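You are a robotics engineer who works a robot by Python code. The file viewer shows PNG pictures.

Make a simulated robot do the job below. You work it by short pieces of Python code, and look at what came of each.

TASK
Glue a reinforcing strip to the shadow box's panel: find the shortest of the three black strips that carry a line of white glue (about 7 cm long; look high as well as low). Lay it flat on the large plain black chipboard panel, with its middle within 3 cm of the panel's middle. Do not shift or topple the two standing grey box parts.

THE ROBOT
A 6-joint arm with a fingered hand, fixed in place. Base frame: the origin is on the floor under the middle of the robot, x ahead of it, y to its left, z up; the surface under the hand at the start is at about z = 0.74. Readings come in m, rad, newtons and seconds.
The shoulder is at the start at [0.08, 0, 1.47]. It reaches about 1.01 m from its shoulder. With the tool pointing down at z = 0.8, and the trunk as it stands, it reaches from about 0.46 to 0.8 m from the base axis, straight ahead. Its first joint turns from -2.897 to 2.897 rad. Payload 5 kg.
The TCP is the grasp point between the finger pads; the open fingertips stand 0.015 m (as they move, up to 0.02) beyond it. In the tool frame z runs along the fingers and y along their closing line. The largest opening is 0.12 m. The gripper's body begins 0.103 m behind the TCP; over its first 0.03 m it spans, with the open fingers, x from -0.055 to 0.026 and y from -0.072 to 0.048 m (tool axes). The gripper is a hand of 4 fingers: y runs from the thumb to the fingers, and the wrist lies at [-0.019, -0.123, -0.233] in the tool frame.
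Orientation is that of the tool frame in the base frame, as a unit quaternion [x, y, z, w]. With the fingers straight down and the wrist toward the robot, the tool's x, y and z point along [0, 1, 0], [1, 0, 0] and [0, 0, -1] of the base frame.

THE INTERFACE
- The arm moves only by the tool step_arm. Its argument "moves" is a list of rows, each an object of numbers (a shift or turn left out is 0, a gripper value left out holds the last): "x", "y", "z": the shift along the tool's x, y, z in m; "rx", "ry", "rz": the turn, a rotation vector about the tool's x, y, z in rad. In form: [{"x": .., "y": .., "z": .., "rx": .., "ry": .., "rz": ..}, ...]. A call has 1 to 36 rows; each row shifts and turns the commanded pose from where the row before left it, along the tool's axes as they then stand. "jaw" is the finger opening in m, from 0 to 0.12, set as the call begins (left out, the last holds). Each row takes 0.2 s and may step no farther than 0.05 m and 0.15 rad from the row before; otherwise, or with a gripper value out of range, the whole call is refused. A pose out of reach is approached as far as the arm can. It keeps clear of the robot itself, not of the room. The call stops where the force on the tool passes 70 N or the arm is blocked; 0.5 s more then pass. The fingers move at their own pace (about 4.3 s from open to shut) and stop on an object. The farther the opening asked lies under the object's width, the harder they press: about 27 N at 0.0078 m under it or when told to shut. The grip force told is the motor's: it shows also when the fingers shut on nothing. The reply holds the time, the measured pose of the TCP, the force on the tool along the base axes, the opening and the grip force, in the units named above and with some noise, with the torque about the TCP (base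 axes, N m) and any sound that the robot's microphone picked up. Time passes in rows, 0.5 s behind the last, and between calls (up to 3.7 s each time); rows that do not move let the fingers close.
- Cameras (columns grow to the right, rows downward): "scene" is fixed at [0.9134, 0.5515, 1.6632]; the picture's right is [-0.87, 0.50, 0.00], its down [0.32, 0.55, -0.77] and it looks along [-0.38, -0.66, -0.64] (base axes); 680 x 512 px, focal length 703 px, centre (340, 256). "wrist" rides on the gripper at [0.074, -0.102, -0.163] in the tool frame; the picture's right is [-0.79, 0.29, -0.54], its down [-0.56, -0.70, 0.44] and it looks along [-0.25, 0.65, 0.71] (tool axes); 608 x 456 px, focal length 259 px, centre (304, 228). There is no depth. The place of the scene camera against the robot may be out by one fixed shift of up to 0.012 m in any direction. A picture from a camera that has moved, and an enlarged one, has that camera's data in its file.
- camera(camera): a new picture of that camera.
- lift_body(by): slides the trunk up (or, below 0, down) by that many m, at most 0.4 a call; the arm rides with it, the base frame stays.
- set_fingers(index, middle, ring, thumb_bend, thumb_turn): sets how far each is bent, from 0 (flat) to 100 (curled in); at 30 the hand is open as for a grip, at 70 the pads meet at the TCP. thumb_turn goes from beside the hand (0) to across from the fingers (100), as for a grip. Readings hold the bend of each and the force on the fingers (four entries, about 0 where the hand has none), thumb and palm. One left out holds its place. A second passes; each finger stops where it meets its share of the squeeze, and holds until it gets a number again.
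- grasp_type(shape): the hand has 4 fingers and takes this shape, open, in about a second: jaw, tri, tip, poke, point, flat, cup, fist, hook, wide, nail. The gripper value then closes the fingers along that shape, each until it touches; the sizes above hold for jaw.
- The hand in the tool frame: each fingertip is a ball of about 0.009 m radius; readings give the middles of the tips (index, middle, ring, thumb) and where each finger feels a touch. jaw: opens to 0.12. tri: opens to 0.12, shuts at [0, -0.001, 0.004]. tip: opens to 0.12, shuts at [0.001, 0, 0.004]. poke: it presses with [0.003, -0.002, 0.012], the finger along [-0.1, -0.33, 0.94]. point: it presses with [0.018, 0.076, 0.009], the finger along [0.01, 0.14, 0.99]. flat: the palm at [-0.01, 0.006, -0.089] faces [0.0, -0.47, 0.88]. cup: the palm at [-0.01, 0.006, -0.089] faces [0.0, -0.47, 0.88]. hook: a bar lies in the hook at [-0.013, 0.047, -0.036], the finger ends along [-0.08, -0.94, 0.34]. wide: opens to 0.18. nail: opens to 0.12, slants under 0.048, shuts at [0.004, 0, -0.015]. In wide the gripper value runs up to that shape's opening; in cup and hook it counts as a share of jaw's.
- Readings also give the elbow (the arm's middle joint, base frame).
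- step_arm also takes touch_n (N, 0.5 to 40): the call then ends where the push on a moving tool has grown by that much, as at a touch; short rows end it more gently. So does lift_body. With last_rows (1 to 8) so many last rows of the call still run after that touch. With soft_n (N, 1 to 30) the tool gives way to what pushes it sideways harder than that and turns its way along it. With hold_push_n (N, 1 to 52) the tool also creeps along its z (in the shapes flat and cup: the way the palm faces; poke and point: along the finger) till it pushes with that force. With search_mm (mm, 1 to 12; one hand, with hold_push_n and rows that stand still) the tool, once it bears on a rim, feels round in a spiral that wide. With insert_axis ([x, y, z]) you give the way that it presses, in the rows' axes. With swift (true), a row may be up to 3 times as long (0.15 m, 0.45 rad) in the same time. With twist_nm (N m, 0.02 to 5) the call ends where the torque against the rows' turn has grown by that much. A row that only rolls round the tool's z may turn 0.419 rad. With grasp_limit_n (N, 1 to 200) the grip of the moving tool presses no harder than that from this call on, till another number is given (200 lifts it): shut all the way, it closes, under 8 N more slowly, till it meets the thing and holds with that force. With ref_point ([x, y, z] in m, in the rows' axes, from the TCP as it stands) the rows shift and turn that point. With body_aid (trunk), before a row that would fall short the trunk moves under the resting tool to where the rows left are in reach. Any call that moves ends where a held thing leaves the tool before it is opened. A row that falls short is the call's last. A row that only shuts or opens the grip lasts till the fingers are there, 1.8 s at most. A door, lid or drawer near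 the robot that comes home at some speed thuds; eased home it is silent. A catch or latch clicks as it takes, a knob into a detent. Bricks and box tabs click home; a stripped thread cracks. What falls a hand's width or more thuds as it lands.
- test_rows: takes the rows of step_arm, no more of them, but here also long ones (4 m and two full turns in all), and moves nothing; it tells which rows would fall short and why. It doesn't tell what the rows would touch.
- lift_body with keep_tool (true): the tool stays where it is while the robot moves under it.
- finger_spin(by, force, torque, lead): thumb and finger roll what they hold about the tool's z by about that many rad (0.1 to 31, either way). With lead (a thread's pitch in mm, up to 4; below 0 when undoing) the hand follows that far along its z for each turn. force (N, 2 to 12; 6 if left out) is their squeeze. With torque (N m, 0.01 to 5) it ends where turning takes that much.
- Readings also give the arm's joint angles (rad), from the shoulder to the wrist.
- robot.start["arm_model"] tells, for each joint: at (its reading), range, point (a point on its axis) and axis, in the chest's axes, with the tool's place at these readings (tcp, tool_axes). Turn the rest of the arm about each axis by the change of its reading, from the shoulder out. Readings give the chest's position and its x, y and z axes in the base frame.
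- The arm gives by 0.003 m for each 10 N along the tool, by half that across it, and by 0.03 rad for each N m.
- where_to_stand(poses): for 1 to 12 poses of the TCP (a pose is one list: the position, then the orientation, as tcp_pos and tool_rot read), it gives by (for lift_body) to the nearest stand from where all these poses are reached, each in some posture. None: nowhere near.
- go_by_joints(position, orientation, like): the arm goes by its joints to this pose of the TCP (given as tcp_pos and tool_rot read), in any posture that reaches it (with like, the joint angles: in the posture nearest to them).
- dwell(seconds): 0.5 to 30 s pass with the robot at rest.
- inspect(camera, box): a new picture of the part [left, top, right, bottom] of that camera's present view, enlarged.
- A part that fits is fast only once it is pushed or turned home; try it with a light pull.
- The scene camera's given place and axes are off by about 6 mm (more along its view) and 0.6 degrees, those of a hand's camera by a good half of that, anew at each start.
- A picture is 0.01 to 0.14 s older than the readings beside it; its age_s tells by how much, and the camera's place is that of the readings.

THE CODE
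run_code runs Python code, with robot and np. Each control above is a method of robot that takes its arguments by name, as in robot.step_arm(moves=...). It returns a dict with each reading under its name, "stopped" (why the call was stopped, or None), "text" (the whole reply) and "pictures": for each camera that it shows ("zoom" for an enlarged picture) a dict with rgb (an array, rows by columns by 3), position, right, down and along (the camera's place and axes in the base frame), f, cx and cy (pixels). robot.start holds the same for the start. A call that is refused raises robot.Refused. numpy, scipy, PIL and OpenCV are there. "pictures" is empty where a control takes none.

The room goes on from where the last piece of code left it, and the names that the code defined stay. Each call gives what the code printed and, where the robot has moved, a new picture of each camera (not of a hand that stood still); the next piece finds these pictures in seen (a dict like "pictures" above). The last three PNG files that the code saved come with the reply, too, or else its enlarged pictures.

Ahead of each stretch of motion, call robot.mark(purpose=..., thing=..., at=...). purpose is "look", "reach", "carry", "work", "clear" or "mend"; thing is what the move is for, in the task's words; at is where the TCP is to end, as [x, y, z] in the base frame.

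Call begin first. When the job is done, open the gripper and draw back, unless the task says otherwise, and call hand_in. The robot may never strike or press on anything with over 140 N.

Request:
begin()

```text
The code runs in /workdir/runs/start0.
t: 0.0
tcp_pos: [0.5161, -0.4952, 1.0951]
tool_rot: [0.707, 0.707, 0.0, 0.0]
ft_force: [-0.7, 0.5, 0.1]
torque: [-0.04, 0.0, 0.01]
opening: 0.1197
grasp_force: 0.1
shape: jaw
bend: [30.0, 30.0, 30.0, 30.0, 97.0]
finger forces: [0.0, 0.1, 0.1, 0.0, 0.0, 0.0]
fingertips: [[0.0078, 0.0676, 0.0044], [-0.0141, 0.0686, 0.0056], [-0.036, 0.0702, 0.0], [0.0002, -0.069, 0.0015]]
joint angles: [1.025, 0.702, 0.0, 1.421, 0.546, -1.723, -0.827]
elbow: [0.2297, -0.2498, 1.1852]
trunk travel left (down, up): [-0.749, 0.091]
chest position: [0.0003, 0.0004, 1.47]
chest axes: [[1.0, -0.0002, -0.0001], [0.0002, 1.0, 0.0002], [0.0001, -0.0002, 1.0]]
at 0 s; pictures: scene, wrist
```

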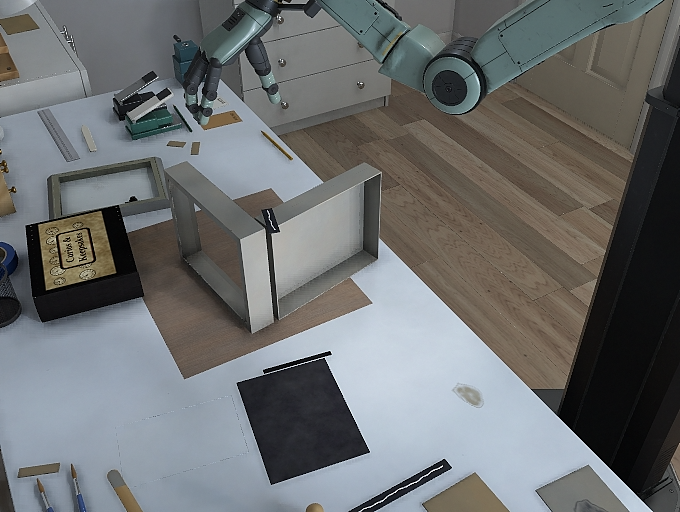

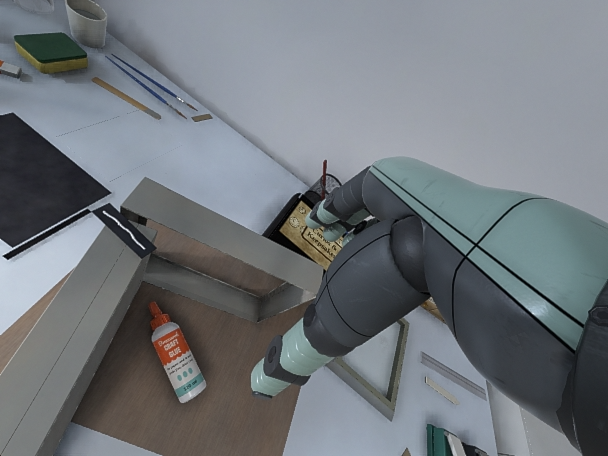

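```python
from PIL import Image
print(robot.start.keys())
for k,p in robot.start['pictures'].items():
    print(k,{a:b for a,b in p.items() if a!='rgb'})
print(robot.start['arm_model'])
z1=robot.inspect(camera='scene',box=[225,185,325,260])
z2=robot.inspect(camera='wrist',box=[70,175,190,265])
z3=robot.inspect(camera='scene',box=[140,130,420,340])
for z in (z1,z2,z3):
    print({a:b for a,b in z['pictures']['zoom'].items() if a!='rgb'}, z['pictures']['zoom']['rgb'].shape)
```

```text
dict_keys(['stopped', 'text', 't', 'tcp_pos', 'tool_rot', 'ft_force', 'torque', 'opening', 'grasp_force', 'shape', 'bend', 'finger forces', 'fingertips', 'joint angles', 'elbow', 'trunk travel left (down, up)', 'chest position', 'chest axes', 'pictures', 'arm_model'])
scene {'position': array([0.9134, 0.5515, 1.6632]), 'right': array([-0.8659,  0.5002,  0.    ]), 'down': array([ 0.3206,  0.5549, -0.7676]), 'along': array([-0.384 , -0.6647, -0.6409]), 'f': 703.4, 'cx': 340.0, 'cy': 256.0, 'age_s': 0.03}
wrist {'position': array([ 0.4145, -0.4218,  1.2597]), 'right': array([ 0.2879, -0.7892,  0.5424]), 'down': array([-0.7008, -0.5596, -0.4423]), 'along': array([ 0.6526, -0.2529, -0.7142]), 'f': 258.9, 'cx': 304.0, 'cy': 228.0, 'age_s': 0.04}
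{'at': [1.02381, 0.70092, 0.0, 1.42087, 0.54681, -1.72281, -0.82729], 'range': [[-2.86234, 2.86234], [-1.15192, 2.16421], [0.0, 0.0], [0.03491, 2.56563], [-2.86234, 2.86234], [-2.00713, 2.00713], [-3.00197, 3.00197]], 'point': [[0.0799, 0.0003, 0.1051], [0.0799, 0.0003, 0.0001], [0.1209, -0.067, -0.0932], [0.2319, -0.2493, -0.286], [0.2906, -0.3458, -0.262], [0.393, -0.5139, -0.141], [0.4351, -0.514, -0.1969]], 'axis': [[0.0001, -0.0002, -1.0], [-0.8541, -0.5201, 0.0], [0.0, 0.0, 0.0], [-0.8541, -0.5201, 0.0], [0.443, -0.7276, 0.5238], [-0.588, -0.6769, -0.4429], [0.6019, -0.0003, -0.7986]], 'slides': [False, False, False, False, False, False, False], 'tcp': [0.5159, -0.4946, -0.374], 'tool_axes': [[0.0001, 1.0, -0.0002], [1.0, -0.0001, 0.0001], [0.0001, -0.0002, -1.0]]}
{'position': array([0.9134, 0.5515, 1.6632]), 'right': array([-0.8659,  0.5002,  0.    ]), 'down': array([ 0.3206,  0.5549, -0.7676]), 'along': array([-0.384 , -0.6647, -0.6409]), 'f': 4782.8, 'cx': 782.0, 'cy': 483.8, 'age_s': 0.03} (512, 680, 3)
{'position': array([ 0.4145, -0.4218,  1.2597]), 'right': array([ 0.2879, -0.7892,  0.5424]), 'down': array([-0.7008, -0.5596, -0.4423]), 'along': array([ 0.6526, -0.2529, -0.7142]), 'f': 1311.7, 'cx': 1185.6, 'cy': 268.5, 'age_s': 0.04} (456, 608, 3)
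{'position': array([0.9134, 0.5515, 1.6632]), 'right': array([-0.8659,  0.5002,  0.    ]), 'down': array([ 0.3206,  0.5549, -0.7676]), 'along': array([-0.384 , -0.6647, -0.6409]), 'f': 1708.1, 'cx': 485.7, 'cy': 307.0, 'age_s': 0.03} (512, 680, 3)
at 0 s; pictures: 002_zoom.png, 003_zoom.png, 004_zoom.png
```

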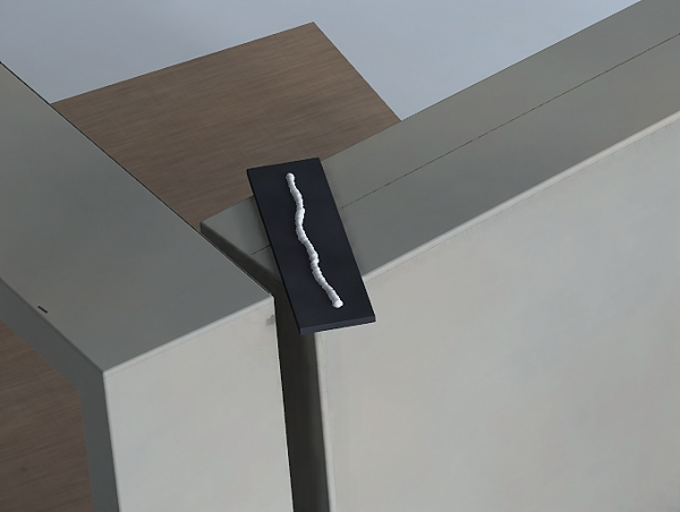

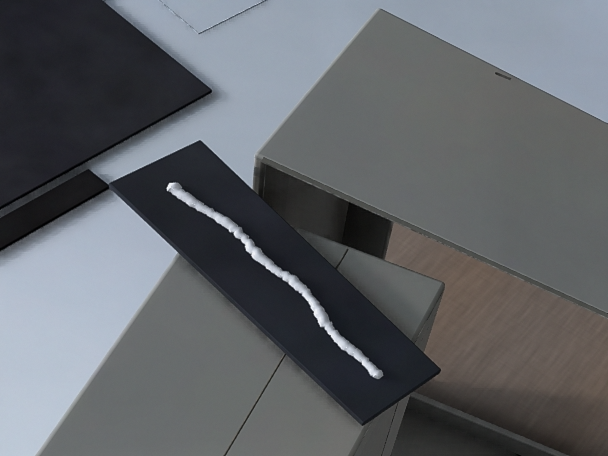

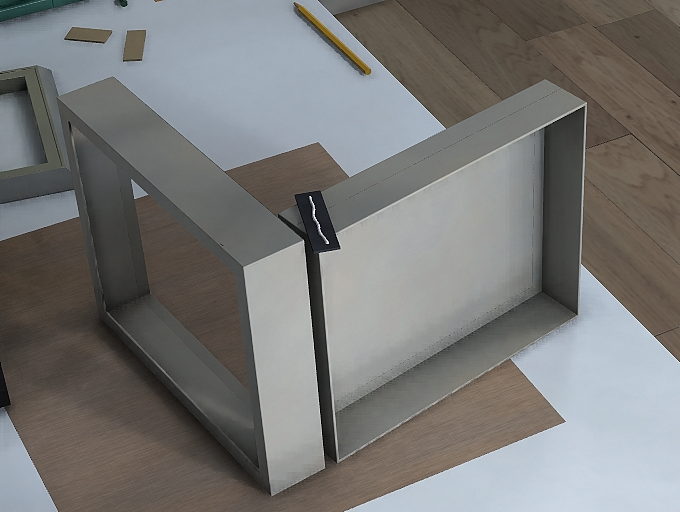

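```python
def ray(p,u,v):
    d=np.array(p['along'])+np.array(p['right'])*(u-p['cx'])/p['f']+np.array(p['down'])*(v-p['cy'])/p['f']
    return np.array(p['position']),d/np.linalg.norm(d)
def tri(*rs):
    A=np.zeros((3,3));b=np.zeros(3)
    for o,d in rs:
        M=np.eye(3)-np.outer(d,d);A+=M;b+=M@o
    x=np.linalg.solve(A,b)
    return x,[np.linalg.norm((np.eye(3)-np.outer(d,d))@(x-o)) for o,d in rs]
def onz(p,u,v,z):
    o,d=ray(p,u,v);return o+d*(z-o[2])/d[2]
def proj(p,X):
    r=np.array(X)-p['position'];return np.array([p['cx']+p['f']*(r@p['right'])/(r@p['along']),p['cy']+p['f']*(r@p['down'])/(r@p['along'])])
np.set_printoptions(precision=4,suppress=True)
S1=z1['pictures']['zoom'];W1=z2['pictures']['zoom'];S3=z3['pictures']['zoom']
S0=robot.start['pictures']['scene'];W0=robot.start['pictures']['wrist']
prs={'far_left':((247,169),(440,369)),'far_right':((319,157),(362,422)),'near_right':((375,317),(108,183)),'near_left':((301,329),(200,140)),
'tray_corner':((201,223),(444,283)),'frame_c1':((273,295),(257,155)),'frame_c2':((105,372),(380,9)),'glue1':((290,177),(377,374)),'glue2':((338,303),(173,187))}
P={}
for k,(a,b) in prs.items():
    P[k],e=tri(ray(S1,*a),ray(W1,*b));print(k,P[k],np.array(e))
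print(np.linalg.norm(P['far_left']-P['near_left']),np.linalg.norm(P['far_left']-P['far_right']))
z4=robot.inspect(camera='scene',box=[215,335,455,512])
z5=robot.inspect(camera='wrist',box=[0,100,220,265])
z6=robot.inspect(camera='scene',box=[330,420,470,512])
```

```text
far_left [ 0.5408 -0.3741  0.9442] [0.0041 0.0041]
far_right [ 0.5224 -0.3694  0.9439] [0.0037 0.0037]
near_right [ 0.54   -0.3002  0.9452] [0.0032 0.0032]
near_left [ 0.5582 -0.3051  0.9456] [0.0037 0.0037]
tray_corner [ 0.5597 -0.3618  0.9423] [0.0043 0.0043]
frame_c1 [ 0.5601 -0.3164  0.9494] [0.0038 0.0038]
frame_c2 [ 0.6084 -0.3094  0.95  ] [0.0044 0.0044]
glue1 [ 0.5328 -0.3651  0.9443] [0.0039 0.0039]
glue2 [ 0.5459 -0.3092  0.9459] [0.0034 0.0034]
0.07119873211524935 0.018974577330642818
at 0 s; pictures: 005_zoom.png, 006_zoom.png, 007_zoom.png
```

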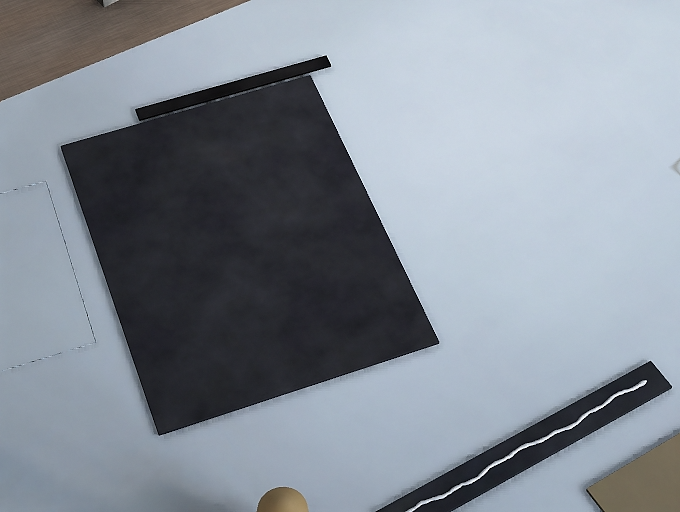

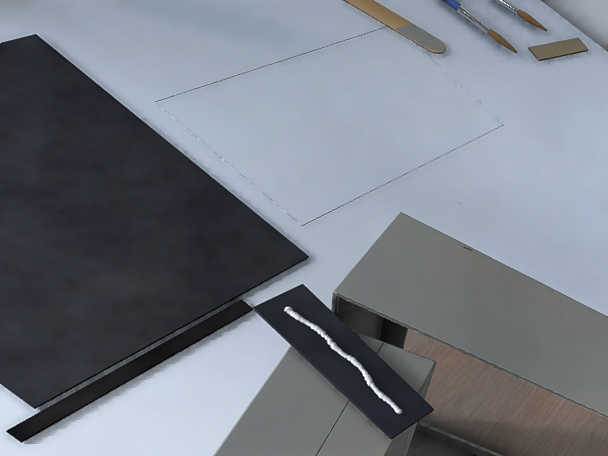

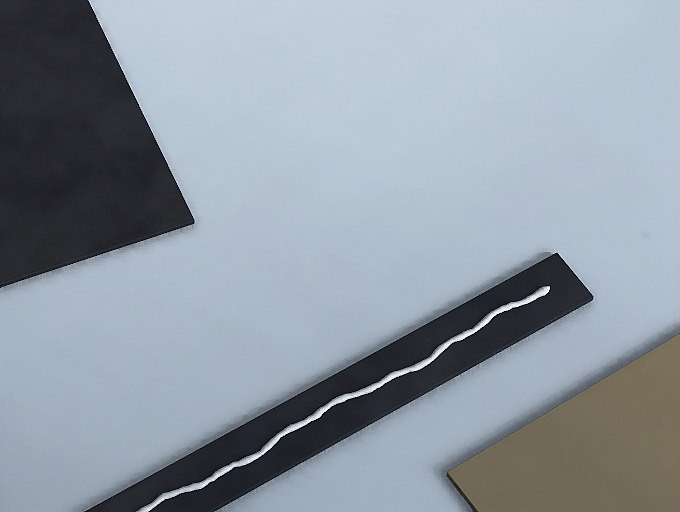

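```python
S4=z4['pictures']['zoom'];W5=z5['pictures']['zoom']
for a,b in (((61,146),(309,257)),((158,433),(36,34)),((310,75),(36,407)),((326,56),(6,431))):
    print(tri(ray(S4,*a),ray(W5,*b)))
pc=np.array([onz(S4,*a,0.743) for a in ((61,146),(158,433),(439,342),(310,75))]);print(pc,pc.mean(0))
for n,a,z in (('tray tr',(586,103),.9423),('tray trb',(545,79),.9423),('frame fr',(113,77),.9497),('frame fl',(58,97),.9497),('tray br',(577,316),.741),('tray bl',(337,462),.741),('fr b1',(325,468),.741),('fr b2',(272,495),.741),('fr t1',(304,240),.9497),('fr t2',(244,267),.9497)):
    print(n,onz(S3,*a,z))
from scipy.spatial.transform import Rotation as Rot
def tips(r):
    R=Rot.from_quat(r['tool_rot']).as_matrix();return np.array(r['tcp_pos'])+np.array(r['fingertips'])@R.T
z7=robot.inspect(camera='scene',box=[175,45,295,135]);S7=z7['pictures']['zoom']
print([proj(S7,t) for t in tips(robot.start)])
z8=robot.inspect(camera='wrist',box=[150,180,450,405]);W8=z8['pictures']['zoom']
print([proj(W8,t) for t in tips(robot.start)])
import cv2
def draw(p,pts,name,rad=0.009):
    im=np.ascontiguousarray(p['rgb']).copy()
    for t in pts:
        u=proj(p,t);rr=rad*p['f']/((t-p['position'])@p['along'])
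        cv2.circle(im,(int(round(u[0])),int(round(u[1]))),max(1,int(round(rr))),(255,0,0),1)
    Image.fromarray(im).save(name)
draw(S7,tips(robot.start),'a.png');draw(W8,tips(robot.start),'b.png')
```

```text
(array([ 0.6783, -0.2154,  0.73  ]), [np.float64(0.0038239804532968617), np.float64(0.0038239804532970456)])
(array([ 0.7121, -0.0078,  0.7336]), [np.float64(0.0025825795458271675), np.float64(0.002582579545827246)])
(array([ 0.5204, -0.1891,  0.7295]), [np.float64(0.0026135206662749565), np.float64(0.0026135206662749053)])
(array([ 0.5046, -0.193 ,  0.7347]), [np.float64(0.0008141073497023283), np.float64(0.0008141073497022316)])
[[ 0.6787 -0.2021  0.743 ]
 [ 0.712  -0.0007  0.743 ]
 [ 0.5565  0.0253  0.743 ]
 [ 0.5237 -0.1773  0.743 ]] [ 0.6177 -0.0887  0.743 ]
tray tr [ 0.2924 -0.3694  0.9423]
tray trb [ 0.3017 -0.4144  0.9423]
frame fr [ 0.5972 -0.5748  0.9497]
frame fl [ 0.6437 -0.5689  0.9497]
tray br [ 0.3006 -0.3565  0.741 ]
tray bl [ 0.5506 -0.3023  0.741 ]
fr b1 [ 0.5613 -0.3011  0.741 ]
fr b2 [ 0.6078 -0.2955  0.741 ]
fr t1 [ 0.5577 -0.3126  0.9497]
fr t2 [ 0.6053 -0.3058  0.9497]
[array([146.7627, 379.6292]), array([117.2934, 353.5432]), array([ 83.6258, 308.2353]), array([550.1976, 254.7929])]
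[array([330.7796,  82.225 ]), array([365.1123, 107.5327]), array([406.9522, 125.0812]), array([236.1265, 400.6376])]
at 0 s; pictures: a.png, b.png
```

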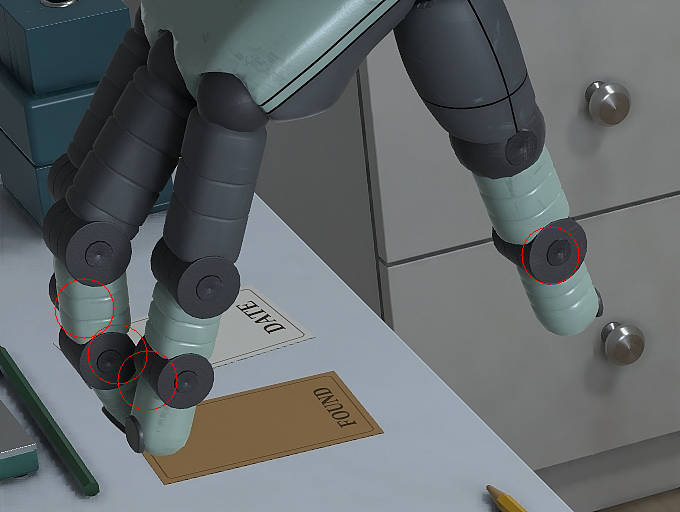

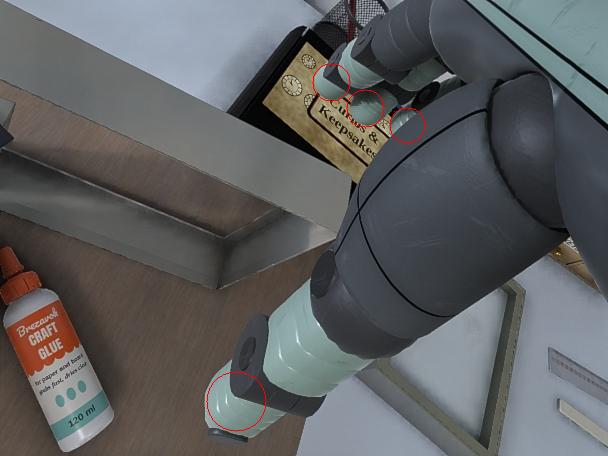

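```python
za=robot.inspect(camera='scene',box=[10,95,190,230])['pictures']['zoom']
zb=robot.inspect(camera='wrist',box=[320,300,520,450])['pictures']['zoom']
zc=robot.inspect(camera='scene',box=[0,392,160,512])['pictures']['zoom']
```

```text
at 0 s; pictures: 010_zoom.png, 011_zoom.png, 012_zoom.png
```

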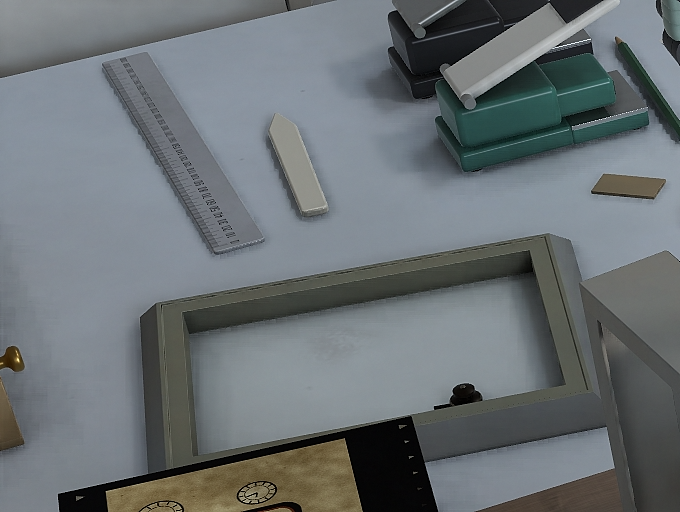

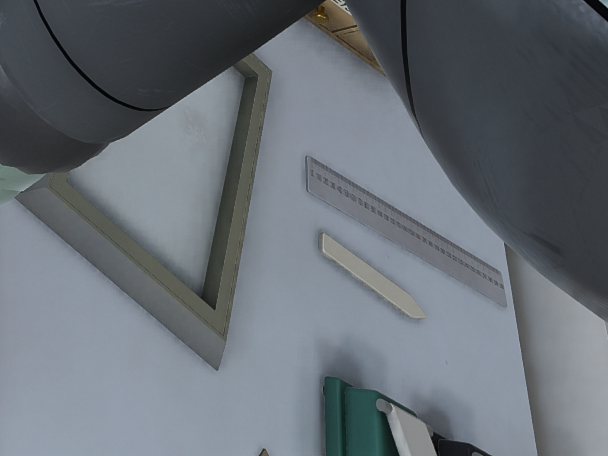

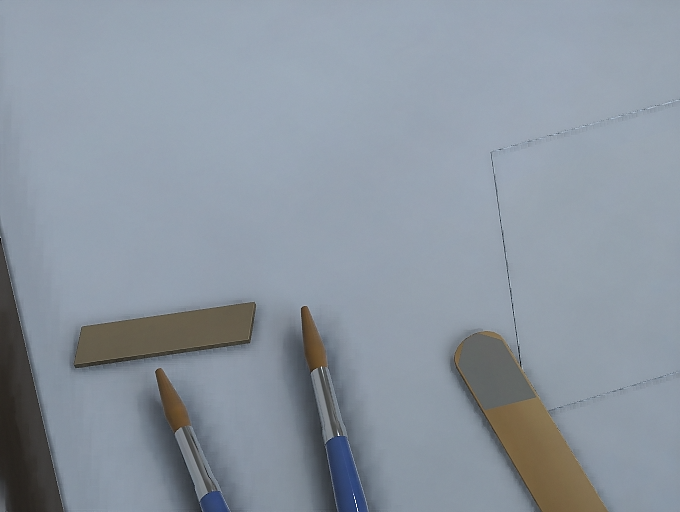

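```python
from scipy.optimize import least_squares
def tag(p,c): p['cam']=c; return p
for p in (S0,S1,S3,S4,S7,za,zc): tag(p,'s')
for p in (W0,W1,W5,W8,zb): tag(p,'w')
obs=[]  # (name,pic,uv,sigma in base px)
for k,(a,b) in prs.items(): obs+=[(k,S1,a,.3),(k,W1,b,.3)]
for k,(a,b) in {'p1':((61,146),(309,257)),'p2':((158,433),(36,34)),'p4':((310,75),(36,407))}.items(): obs+=[(k,S4,a,.5),(k,W5,b,.5)]
for k,(a,b) in {'r1':((214,252),(307,155)),'r2':((264,239),(307,190)),'r3':((146,52),(505,306)),'bone':((277,113),(425,317)),'lf':((549,234),(225,340)),'lf2':((158,303),(271,71))}.items(): obs+=[(k,za,a,.5),(k,zb,b,.5)]
for k,(a,b) in {'t1':((255,302),(540,60)),'t2':((250,340),(528,47)),'t3':((74,364),(579,38)),'t4':((81,326),(588,49)),'ac':((491,152),(503,125)),'b1':((305,307),(517,52)),'b2':((159,369),(547,30))}.items(): obs+=[(k,zc,a,.5),(k,W5,b,.5)]
obs+=[('ac2',S4,(47,182),.5),('ac2',W5,(302,225),.5),('ac3',S4,(95,343),.5),('ac3',W5,(156,101),.5)]
T0=tips(robot.start)
known=[(T0[0],S7,(161,428),.7),(T0[3],S7,(566,304),.7),(T0[0],W8,(331,82),1.5),(T0[3],W8,(237,406),2.5)]
def corr(p,x):
    c=x[:6] if p['cam']=='s' else x[6:12]
    M=np.array([p['right'],p['down'],p['along']]).T
    M2=M@Rot.from_rotvec(c[3:]).as_matrix()
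    q=dict(p);q['position']=p['position']+M@c[:3];q['right'],q['down'],q['along']=M2.T
    return q
flat={'r1':.001,'r2':.001,'r3':.001,'t1':.002,'t2':.002,'t3':.002,'t4':.002,'ac':.0005,'ac2':.0005,'ac3':.0005,'p1':.003,'p2':.003,'p4':.003}
def bundle():
    names=sorted({o[0] for o in obs});ix={n:13+3*i for i,n in enumerate(names)}
    x0=np.zeros(13+3*len(names));x0[12]=.74
    for n in names: x0[ix[n]:ix[n]+3]=tri(*[ray(o[1],*o[2]) for o in obs if o[0]==n])[0]
    def res(x):
        r=[x[:3]/.008,x[3:6]/.008,x[6:9]/.003,x[9:12]/.005,[(x[12]-.74)/.005]]
        for n,p,uv,s in obs:
            f0=703.4 if p['cam']=='s' else 258.9
            r.append((proj(corr(p,x),x[ix[n]:ix[n]+3])-uv)*f0/p['f']/s)
        for X,p,uv,s in known:
            f0=703.4 if p['cam']=='s' else 258.9
            r.append((proj(corr(p,x),X)-uv)*f0/p['f']/s)
        for n,h in flat.items(): r.append([(x[ix[n]+2]-x[12]-h)/.001])
        zs=np.array([x[ix[n]+2] for n in ('far_left','far_right','near_left','near_right')]);r.append((zs-zs.mean())/.0005)
        return np.concatenate(r)
    s=least_squares(res,x0,loss='soft_l1',x_scale=.01)
    C=np.linalg.inv(s.jac.T@s.jac);sd=np.sqrt(np.diag(C))
    print('cost',s.cost,'max',np.abs(s.fun).max(),np.abs(s.fun).argmax(),'cams',s.x[:13],sd[:13])
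    return s.x,{n:s.x[ix[n]:ix[n]+3] for n in names},{n:sd[ix[n]:ix[n]+3] for n in names}
X,P,SD=bundle()
for n in P: print(n,P[n],SD[n])
```

```text
cost 3.4249946435436214 max 0.8961411450687873 3 cams [-0.0004 -0.0056  0.0015  0.0072 -0.0038  0.0013 -0.0003 -0.0004 -0.0001
 -0.0003 -0.0001  0.0006  0.7413] [0.0049 0.0029 0.0064 0.002  0.0039 0.0032 0.001  0.0014 0.0015 0.0031
 0.003  0.0029 0.0025]
ac [ 0.879  -0.2351  0.7417] [0.0026 0.0025 0.0026]
ac2 [ 0.6935 -0.202   0.7419] [0.002  0.0022 0.0026]
ac3 [ 0.7148 -0.0852  0.7422] [0.0022 0.0026 0.0026]
b1 [ 0.9561 -0.1966  0.7483] [0.0029 0.0028 0.0028]
b2 [ 1.0064 -0.1966  0.7483] [0.0032 0.0029 0.0029]
bone [ 0.6742 -1.2487  0.7454] [0.0033 0.0087 0.0039]
far_left [ 0.539  -0.3776  0.958 ] [0.001  0.0012 0.0014]
far_right [ 0.521  -0.3729  0.958 ] [0.001  0.0012 0.0014]
frame_c1 [ 0.5579 -0.3216  0.9618] [0.0011 0.0014 0.0015]
frame_c2 [ 0.6056 -0.3148  0.9615] [0.0012 0.0014 0.0015]
glue1 [ 0.5312 -0.3687  0.9582] [0.001  0.0012 0.0015]
glue2 [ 0.5438 -0.3146  0.9586] [0.0011 0.0014 0.0015]
lf [ 0.5657 -0.9709  0.7597] [0.0022 0.0059 0.0037]
lf2 [ 0.804  -1.0154  0.7588] [0.003  0.0056 0.0032]
near_left [ 0.556  -0.3107  0.958 ] [0.0011 0.0014 0.0014]
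near_right [ 0.538  -0.3059  0.9579] [0.0011 0.0014 0.0014]
p1 [ 0.6754 -0.2216  0.7439] [0.0019 0.0021 0.0026]
p2 [ 0.709  -0.0165  0.7443] [0.0024 0.0029 0.0026]
p4 [ 0.5197 -0.1961  0.7444] [0.0017 0.002  0.0025]
r1 [ 0.7565 -1.0878  0.7424] [0.003  0.0061 0.0027]
r2 [ 0.724  -1.0876  0.7423] [0.0029 0.006  0.0027]
r3 [ 0.7338 -1.3952  0.7423] [0.0039 0.0091 0.0027]
t1 [ 0.9714 -0.2119  0.7432] [0.003  0.0028 0.0027]
t2 [ 0.9764 -0.1966  0.7433] [0.003  0.0028 0.0027]
t3 [ 1.0325 -0.218   0.7431] [0.0033 0.003  0.0027]
t4 [ 1.0272 -0.2321  0.7435] [0.0032 0.0029 0.0027]
tray_corner [ 0.5576 -0.3657  0.9555] [0.0011 0.0013 0.0015]
at 0 s; pictures: none, as the robot has not moved
```

```python
def ortho(p,z,cx,cy,half=.06,n=600):
    q=corr(p,X)
    xs=np.linspace(cx-half,cx+half,n);ys=np.linspace(cy+half,cy-half,n)
    G=np.stack([*np.meshgrid(xs,ys),np.full((n,n),z)],-1)-q['position']
    u=q['cx']+q['f']*(G@q['right'])/(G@q['along']);v=q['cy']+q['f']*(G@q['down'])/(G@q['along'])
    im=cv2.remap(np.ascontiguousarray(p['rgb']),u.astype('f4'),v.astype('f4'),cv2.INTER_CUBIC)
    for g in np.arange(-100,100)*.01:
        a=int(round((g-(cx-half))/(2*half)*(n-1)));b=int(round(((cy+half)-g)/(2*half)*(n-1)))
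        if 0<=a<n: cv2.line(im,(a,0),(a,8),(255,255,0),1);cv2.putText(im,'%.2f'%g,(a-14,20),0,.35,(255,255,0))
        if 0<=b<n: cv2.line(im,(0,b),(8,b),(255,255,0),1);cv2.putText(im,'%.2f'%g,(10,b+4),0,.35,(255,255,0))
    return im
Image.fromarray(np.hstack([ortho(S1,.9565,.54,-.34),ortho(W1,.9565,.54,-.34)])).save('a.png')
c=np.mean([P[k] for k in ('far_left','far_right','near_left','near_right')],0)
L=(P['near_left']+P['near_right']-P['far_left']-P['far_right'])/2;L[2]=0;print(np.linalg.norm(L));L/=np.linalg.norm(L);Wd=np.array([L[1],-L[0],0])
print(c,L,Wd,np.degrees(np.arctan2(Wd[1],Wd[0])))
pc=np.array([onz(corr(S4,X),*a,0.7442) for a in ((61,146),(158,433),(439,342),(310,75))]);pm=pc.mean(0);print(pc,pm)
G={}
for n,a,z in (('tray tr',(586,103),.9555),('tray trb',(545,79),.9555),('frame fr',(113,77),.9617),('frame fl',(58,97),.9617),('tray br',(577,316),.742),('tray bl',(337,462),.742),('fr b1',(325,468),.742),('fr b2',(272,495),.742),('fr t1',(304,240),.9617),('fr t2',(244,267),.9617)):
    G[n]=onz(corr(S3,X),*a,z);print(n,G[n],(G[n]-c)@L,(G[n]-c)@Wd)
for n in ('tray_corner','frame_c1'): print(n,(P[n]-c)@L,(P[n]-c)@Wd)
def Rdown(yaw): 
    y=np.array([np.cos(yaw),np.sin(yaw),0]);z=np.array([0,0,-1.]);return np.array([np.cross(y,z),y,z]).T
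yaw=np.arctan2(Wd[1],Wd[0]);Rg=Rdown(yaw);qg=Rot.from_matrix(Rg).as_quat()
print(robot.where_to_stand(poses=[[*map(float,c),*map(float,qg)],[float(c[0]),float(c[1]),1.03,*map(float,qg)],[float(pm[0]),float(pm[1]),.74,*map(float,Rot.from_matrix(Rdown(-.16)).as_quat())]])['text'])
```

```text
0.06908117261585389
[ 0.5385 -0.3418  0.958 ] [0.246  0.9693 0.    ] [ 0.9693 -0.246   0.    ] -14.239521489647984
[[ 0.6756 -0.2211  0.7442]
 [ 0.7091 -0.0167  0.7442]
 [ 0.5525  0.0092  0.7442]
 [ 0.5193 -0.1962  0.7442]] [ 0.6141 -0.1062  0.7442]
tray tr [ 0.2938 -0.3778  0.9555] -0.09516470352695089 -0.2283207841308105
tray trb [ 0.3029 -0.4231  0.9555] -0.1368089180881752 -0.20833974215723997
frame fr [ 0.5969 -0.5861  0.9617] -0.22249195121889173 0.11675642718891187
frame fl [ 0.6435 -0.5799  0.9617] -0.20503082851826768 0.16034947021803095
tray br [ 0.2933 -0.3793  0.742 ] -0.09672048327970646 -0.2284292116407299
tray bl [ 0.5462 -0.3235  0.742 ] 0.0196306233508512 0.0029548258603824293
fr b1 [ 0.557  -0.3222  0.742 ] 0.02350486377222591 0.01312006961473569
fr b2 [ 0.604  -0.3163  0.742 ] 0.04078626932205481 0.0572004796785794
fr t1 [ 0.5579 -0.3212  0.9617] 0.024667411110625433 0.013806556322053862
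fr t2 [ 0.6054 -0.3143  0.9617] 0.04307237497887767 0.05812808975990361
tray_corner -0.018493506765449 0.024431196530205777
frame_c1 0.024281757726409274 0.013844098320311993
by: -0.1
at 0 s; pictures: scene, wrist, a.png
```

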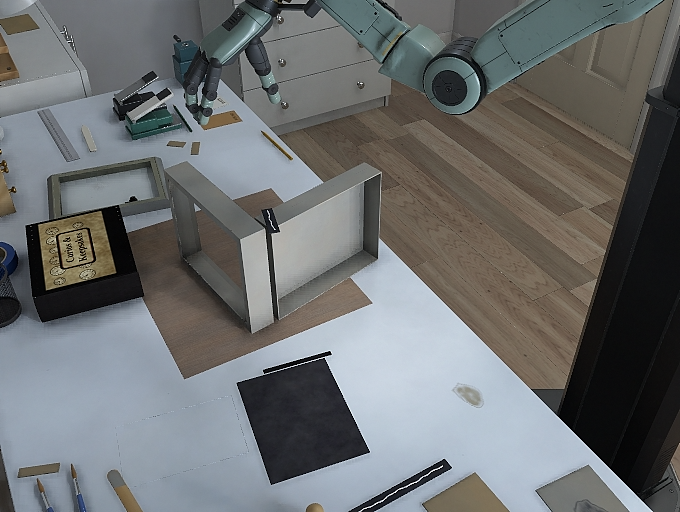

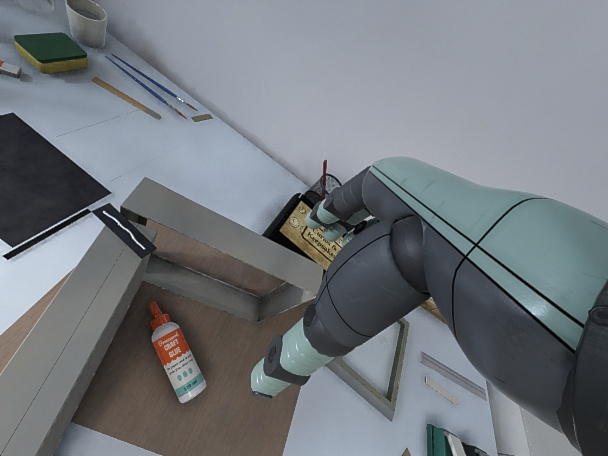

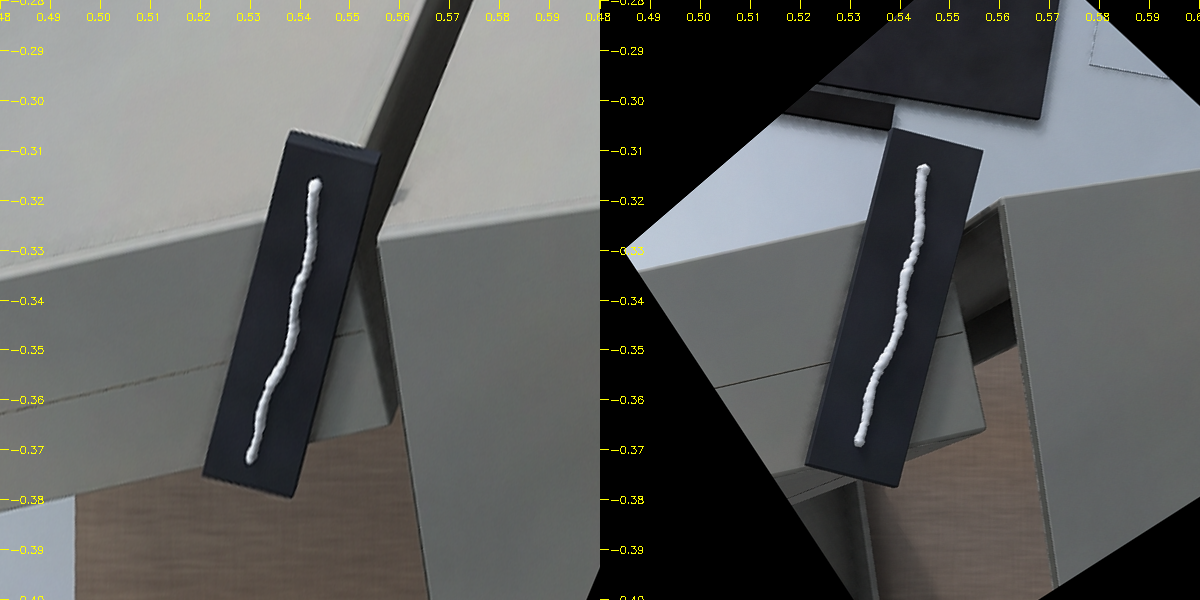

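```python
from scipy.spatial.transform import Slerp
def pose(r): return np.array(r['tcp_pos'],float),Rot.from_quat(r['tool_rot']).as_matrix()
def rows_from(p0,R0,poses):
    rows=[]
    for p,R in poses:
        d=R0.T@(p-p0);w=Rot.from_matrix(R0.T@R).as_rotvec()
        rows.append(dict(zip(('x','y','z','rx','ry','rz'),map(float,(*d,*w)))));p0,R0=p,R
    return rows
def bez(ctrl,R0,R1,n,ease=True):
    sl=Slerp([0,1],Rot.from_matrix([R0,R1]));out=[]
    for i in range(1,n+1):
        t=i/n;s=t*t*(3-2*t) if ease else t
        q=[np.array(a,float) for a in ctrl]
        while len(q)>1: q=[a*(1-s)+b*s for a,b in zip(q[:-1],q[1:])]
        out.append((q[0],sl(min(1,s)).as_matrix()))
    return out
p0,R0=pose(robot.start)
gp=c-0.013*L
hover=gp-Rg[:,0]*0.004;hover[2]=0.9555+0.045
path=bez([p0,[hover[0],hover[1],1.08],hover],R0,Rg,17)
rows=rows_from(p0,R0,path)
t=robot.test_rows(moves=rows+[{'z':0.055}]);print(t['text'])
```

```text
every row is in reach
fingertips at the last pose, as now bent (base frame): [[0.602, -0.367, 0.942], [0.598, -0.388, 0.941], [0.592, -0.41, 0.946], [0.467, -0.341, 0.944]]
at 0 s; pictures: scene, wrist
```

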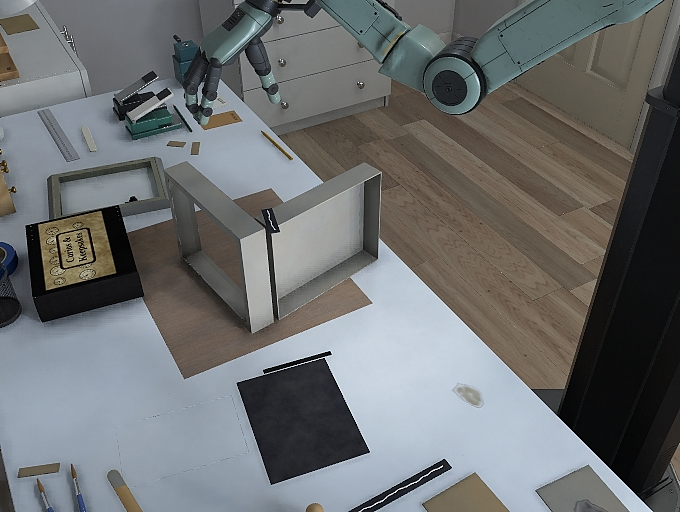

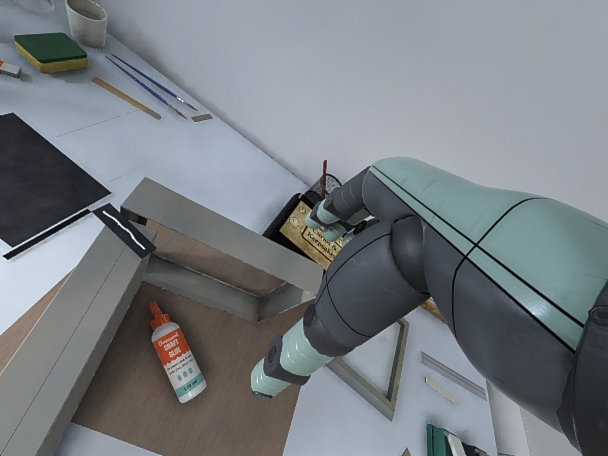

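```python
robot.mark(purpose='reach',thing='shortest black strip with a line of white glue',at=[float(v) for v in hover])
r=robot.grasp_type(shape='nail');print(r['text'])
r=robot.step_arm(moves=rows,jaw=0.029);print(r['text'])
rh=r;print(hover,qg,tips(r))
```

```text
t: 0.9
tcp_pos: [0.5161, -0.4951, 1.0952]
tool_rot: [0.707, 0.707, 0.0, 0.0]
ft_force: [-1.3, 0.0, 0.6]
torque: [0.0, 0.01, 0.01]
opening: 0.1159
grasp_force: 0.1
shape: nail
bend: [32.0, 90.0, 94.0, 30.0, 97.0]
finger forces: [0.0, 0.0, 0.1, 0.1, 0.0, 0.1]
fingertips: [[0.0011, 0.0644, 0.005], [-0.012, -0.0041, -0.0487], [-0.0331, -0.008, -0.0633], [0.0011, -0.0703, 0.0019]]
joint angles: [1.025, 0.7, 0.0, 1.422, 0.546, -1.723, -0.827]
elbow: [0.2325, -0.2485, 1.1826]
trunk travel left (down, up): [-0.749, 0.091]
chest position: [0.0002, 0.0004, 1.47]
chest axes: [[1.0, 0.0001, 0.0], [-0.0001, 1.0, 0.0002], [0.0, -0.0002, 1.0]]
t: 4.6
tcp_pos: [0.5348, -0.3566, 1.0012]
tool_rot: [0.788, 0.616, 0.0, -0.002]
ft_force: [0.5, 0.1, -0.2]
torque: [0.0, 0.01, -0.04]
opening: 0.0294
grasp_force: 0.1
shape: nail
bend: [71.0, 93.0, 95.0, 48.0, 100.0]
finger forces: [0.1, 0.1, 0.0, 0.0, 0.0, 0.0]
fingertips: [[0.0041, 0.024, -0.0148], [-0.0118, -0.0039, -0.0563], [-0.033, -0.0083, -0.0661], [0.0035, -0.0236, -0.0165]]
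joint angles: [0.808, 0.326, 0.0, 1.773, 0.328, -1.538, -0.478]
elbow: [0.196, -0.119, 1.098]
joints allow a turn about the tool's z of: [1.92, -1.222]
trunk travel left (down, up): [-0.749, 0.091]
chest position: [0.0002, 0.0006, 1.4699]
chest axes: [[1.0, 0.0, 0.0], [0.0, 1.0, 0.0001], [0.0, -0.0001, 1.0]]
[ 0.5343 -0.3582  1.0005] [0.7893 0.614  0.     0.    ] [[ 0.5591 -0.3585  1.0159]
 [ 0.5283 -0.3673  1.0575]
 [ 0.5189 -0.3868  1.0672]
 [ 0.5128 -0.3476  1.0178]]
at 5 s; pictures: scene, wrist
```

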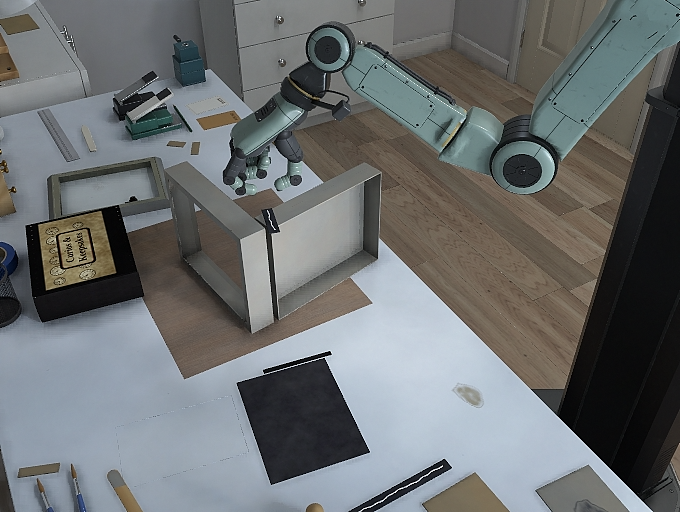

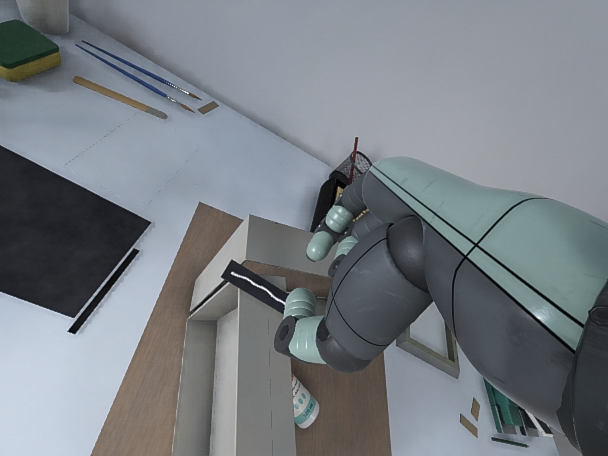

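```python
H1=tag(robot.inspect(camera='scene',box=[205,150,325,240])['pictures']['zoom'],'s')
H2=tag(robot.inspect(camera='wrist',box=[205,195,385,330])['pictures']['zoom'],'w')
H3=tag(robot.inspect(camera='scene',box=[218,145,308,212])['pictures']['zoom'],'s')
Th=tips(rh)
draw(corr(H1,X),Th,'a.png')
im=np.ascontiguousarray(H2['rgb']).copy()
q=corr(H2,X)
for k in prs:
    u=proj(q,P[k]);print(k,u);cv2.circle(im,(int(round(u[0])),int(round(u[1]))),3,(255,255,0),1)
draw({**q,'rgb':im},Th,'b.png')
Image.fromarray(H3['rgb']).resize((1360,1024),Image.LANCZOS).save('c.png')
```

```text
far_left [308.7045 352.5766]
far_right [286.5292 414.5308]
near_right [ 58.6277 279.7828]
near_left [ 95.3257 220.7477]
tray_corner [275.915  280.5878]
frame_c1 [141.9632 222.5234]
frame_c2 [155.0458  69.0604]
glue1 [277.9797 372.2589]
glue2 [ 99.2608 267.7764]
at 5 s; pictures: a.png, b.png, c.png
```

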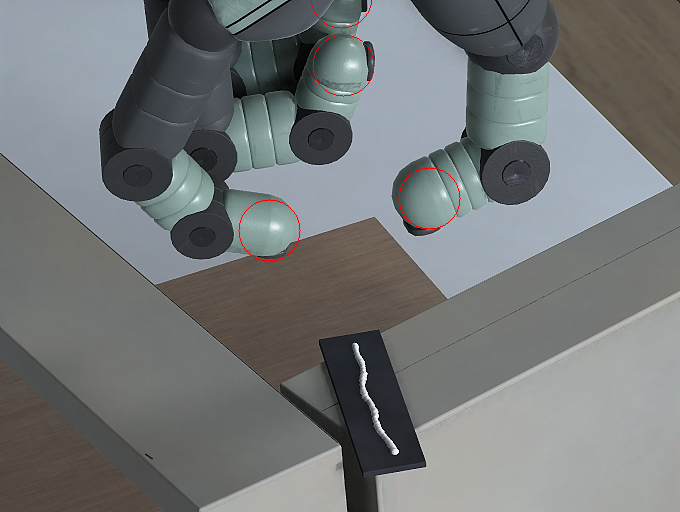

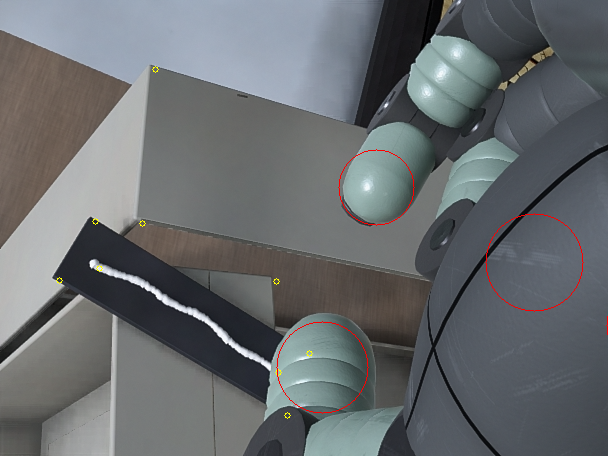

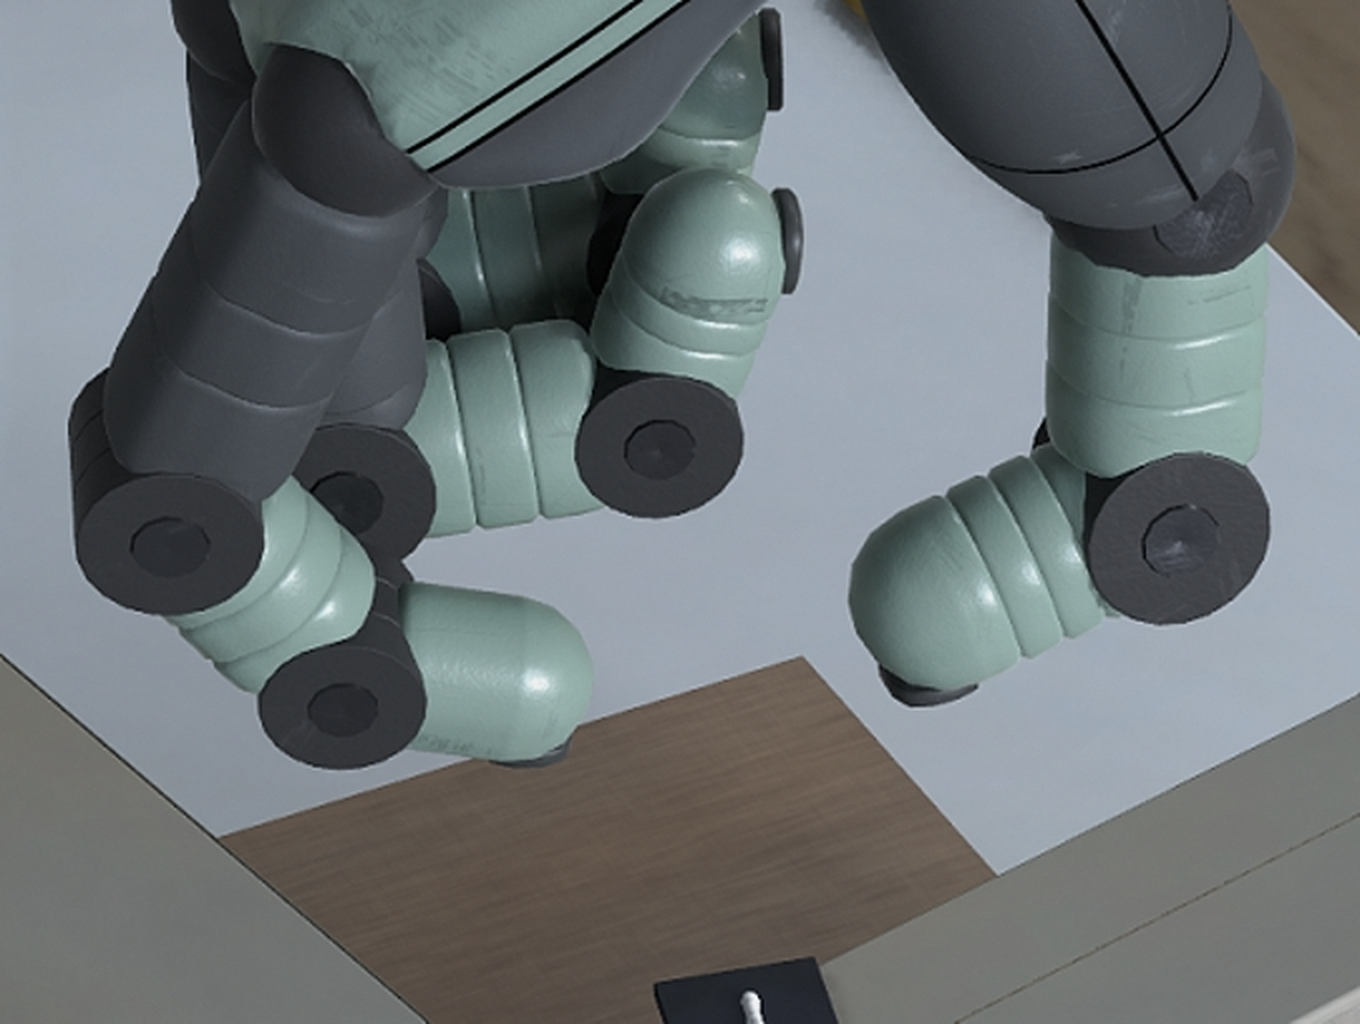

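```python
H4=tag(robot.inspect(camera='wrist',box=[212,235,302,302])['pictures']['zoom'],'w')
H5=tag(robot.inspect(camera='wrist',box=[280,200,370,268])['pictures']['zoom'],'w')
ph,Rh=pose(rh)
def ontool(p,u,v,x,ph=ph,Rh=Rh):
    o,d=ray(corr(p,X),u,v);o=Rh.T@(o-ph);d=Rh.T@d;return o+d*(x-o[0])/d[0]
for n,uv,x in (('iDIP',(343,707),.013),('iPIP',(170,546),.014),('iball',(511,678),.004),('tIP',(1181,541),.0135),('tball',(941,593),.0035),('inail',(570,742),.006),('tnail',(878,668),.0035),('inail side',(530,767),.010),('tnail side',(925,707),.010)):
    print(n,ontool(H3,uv[0]/2,uv[1]/2,x))
Image.fromarray(H4['rgb']).resize((1216,912),Image.LANCZOS).save('a.png')
Image.fromarray(H5['rgb']).resize((1216,912),Image.LANCZOS).save('b.png')
Image.fromarray(np.hstack([np.array(Image.fromarray(S7['rgb'][330:470,90:230]).resize((560,560),Image.LANCZOS)),np.array(Image.fromarray(S7['rgb'][210:350,485:625]).resize((560,560),Image.LANCZOS)),np.array(Image.fromarray(W8['rgb'][306:456,185:335]).resize((560,560),Image.LANCZOS))])).save('c.png')
```

```text
iDIP [ 0.013   0.0443 -0.0227]
iPIP [ 0.014   0.0606 -0.0468]
iball [ 0.004   0.025  -0.0169]
tIP [ 0.0135 -0.048  -0.0269]
tball [ 0.0035 -0.0229 -0.0185]
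inail [ 0.006   0.0195 -0.0087]
tnail [ 0.0035 -0.0153 -0.0101]
inail side [ 0.01    0.0247 -0.0091]
tnail side [ 0.01   -0.0191 -0.0085]
at 5 s; pictures: a.png, b.png, c.png
```

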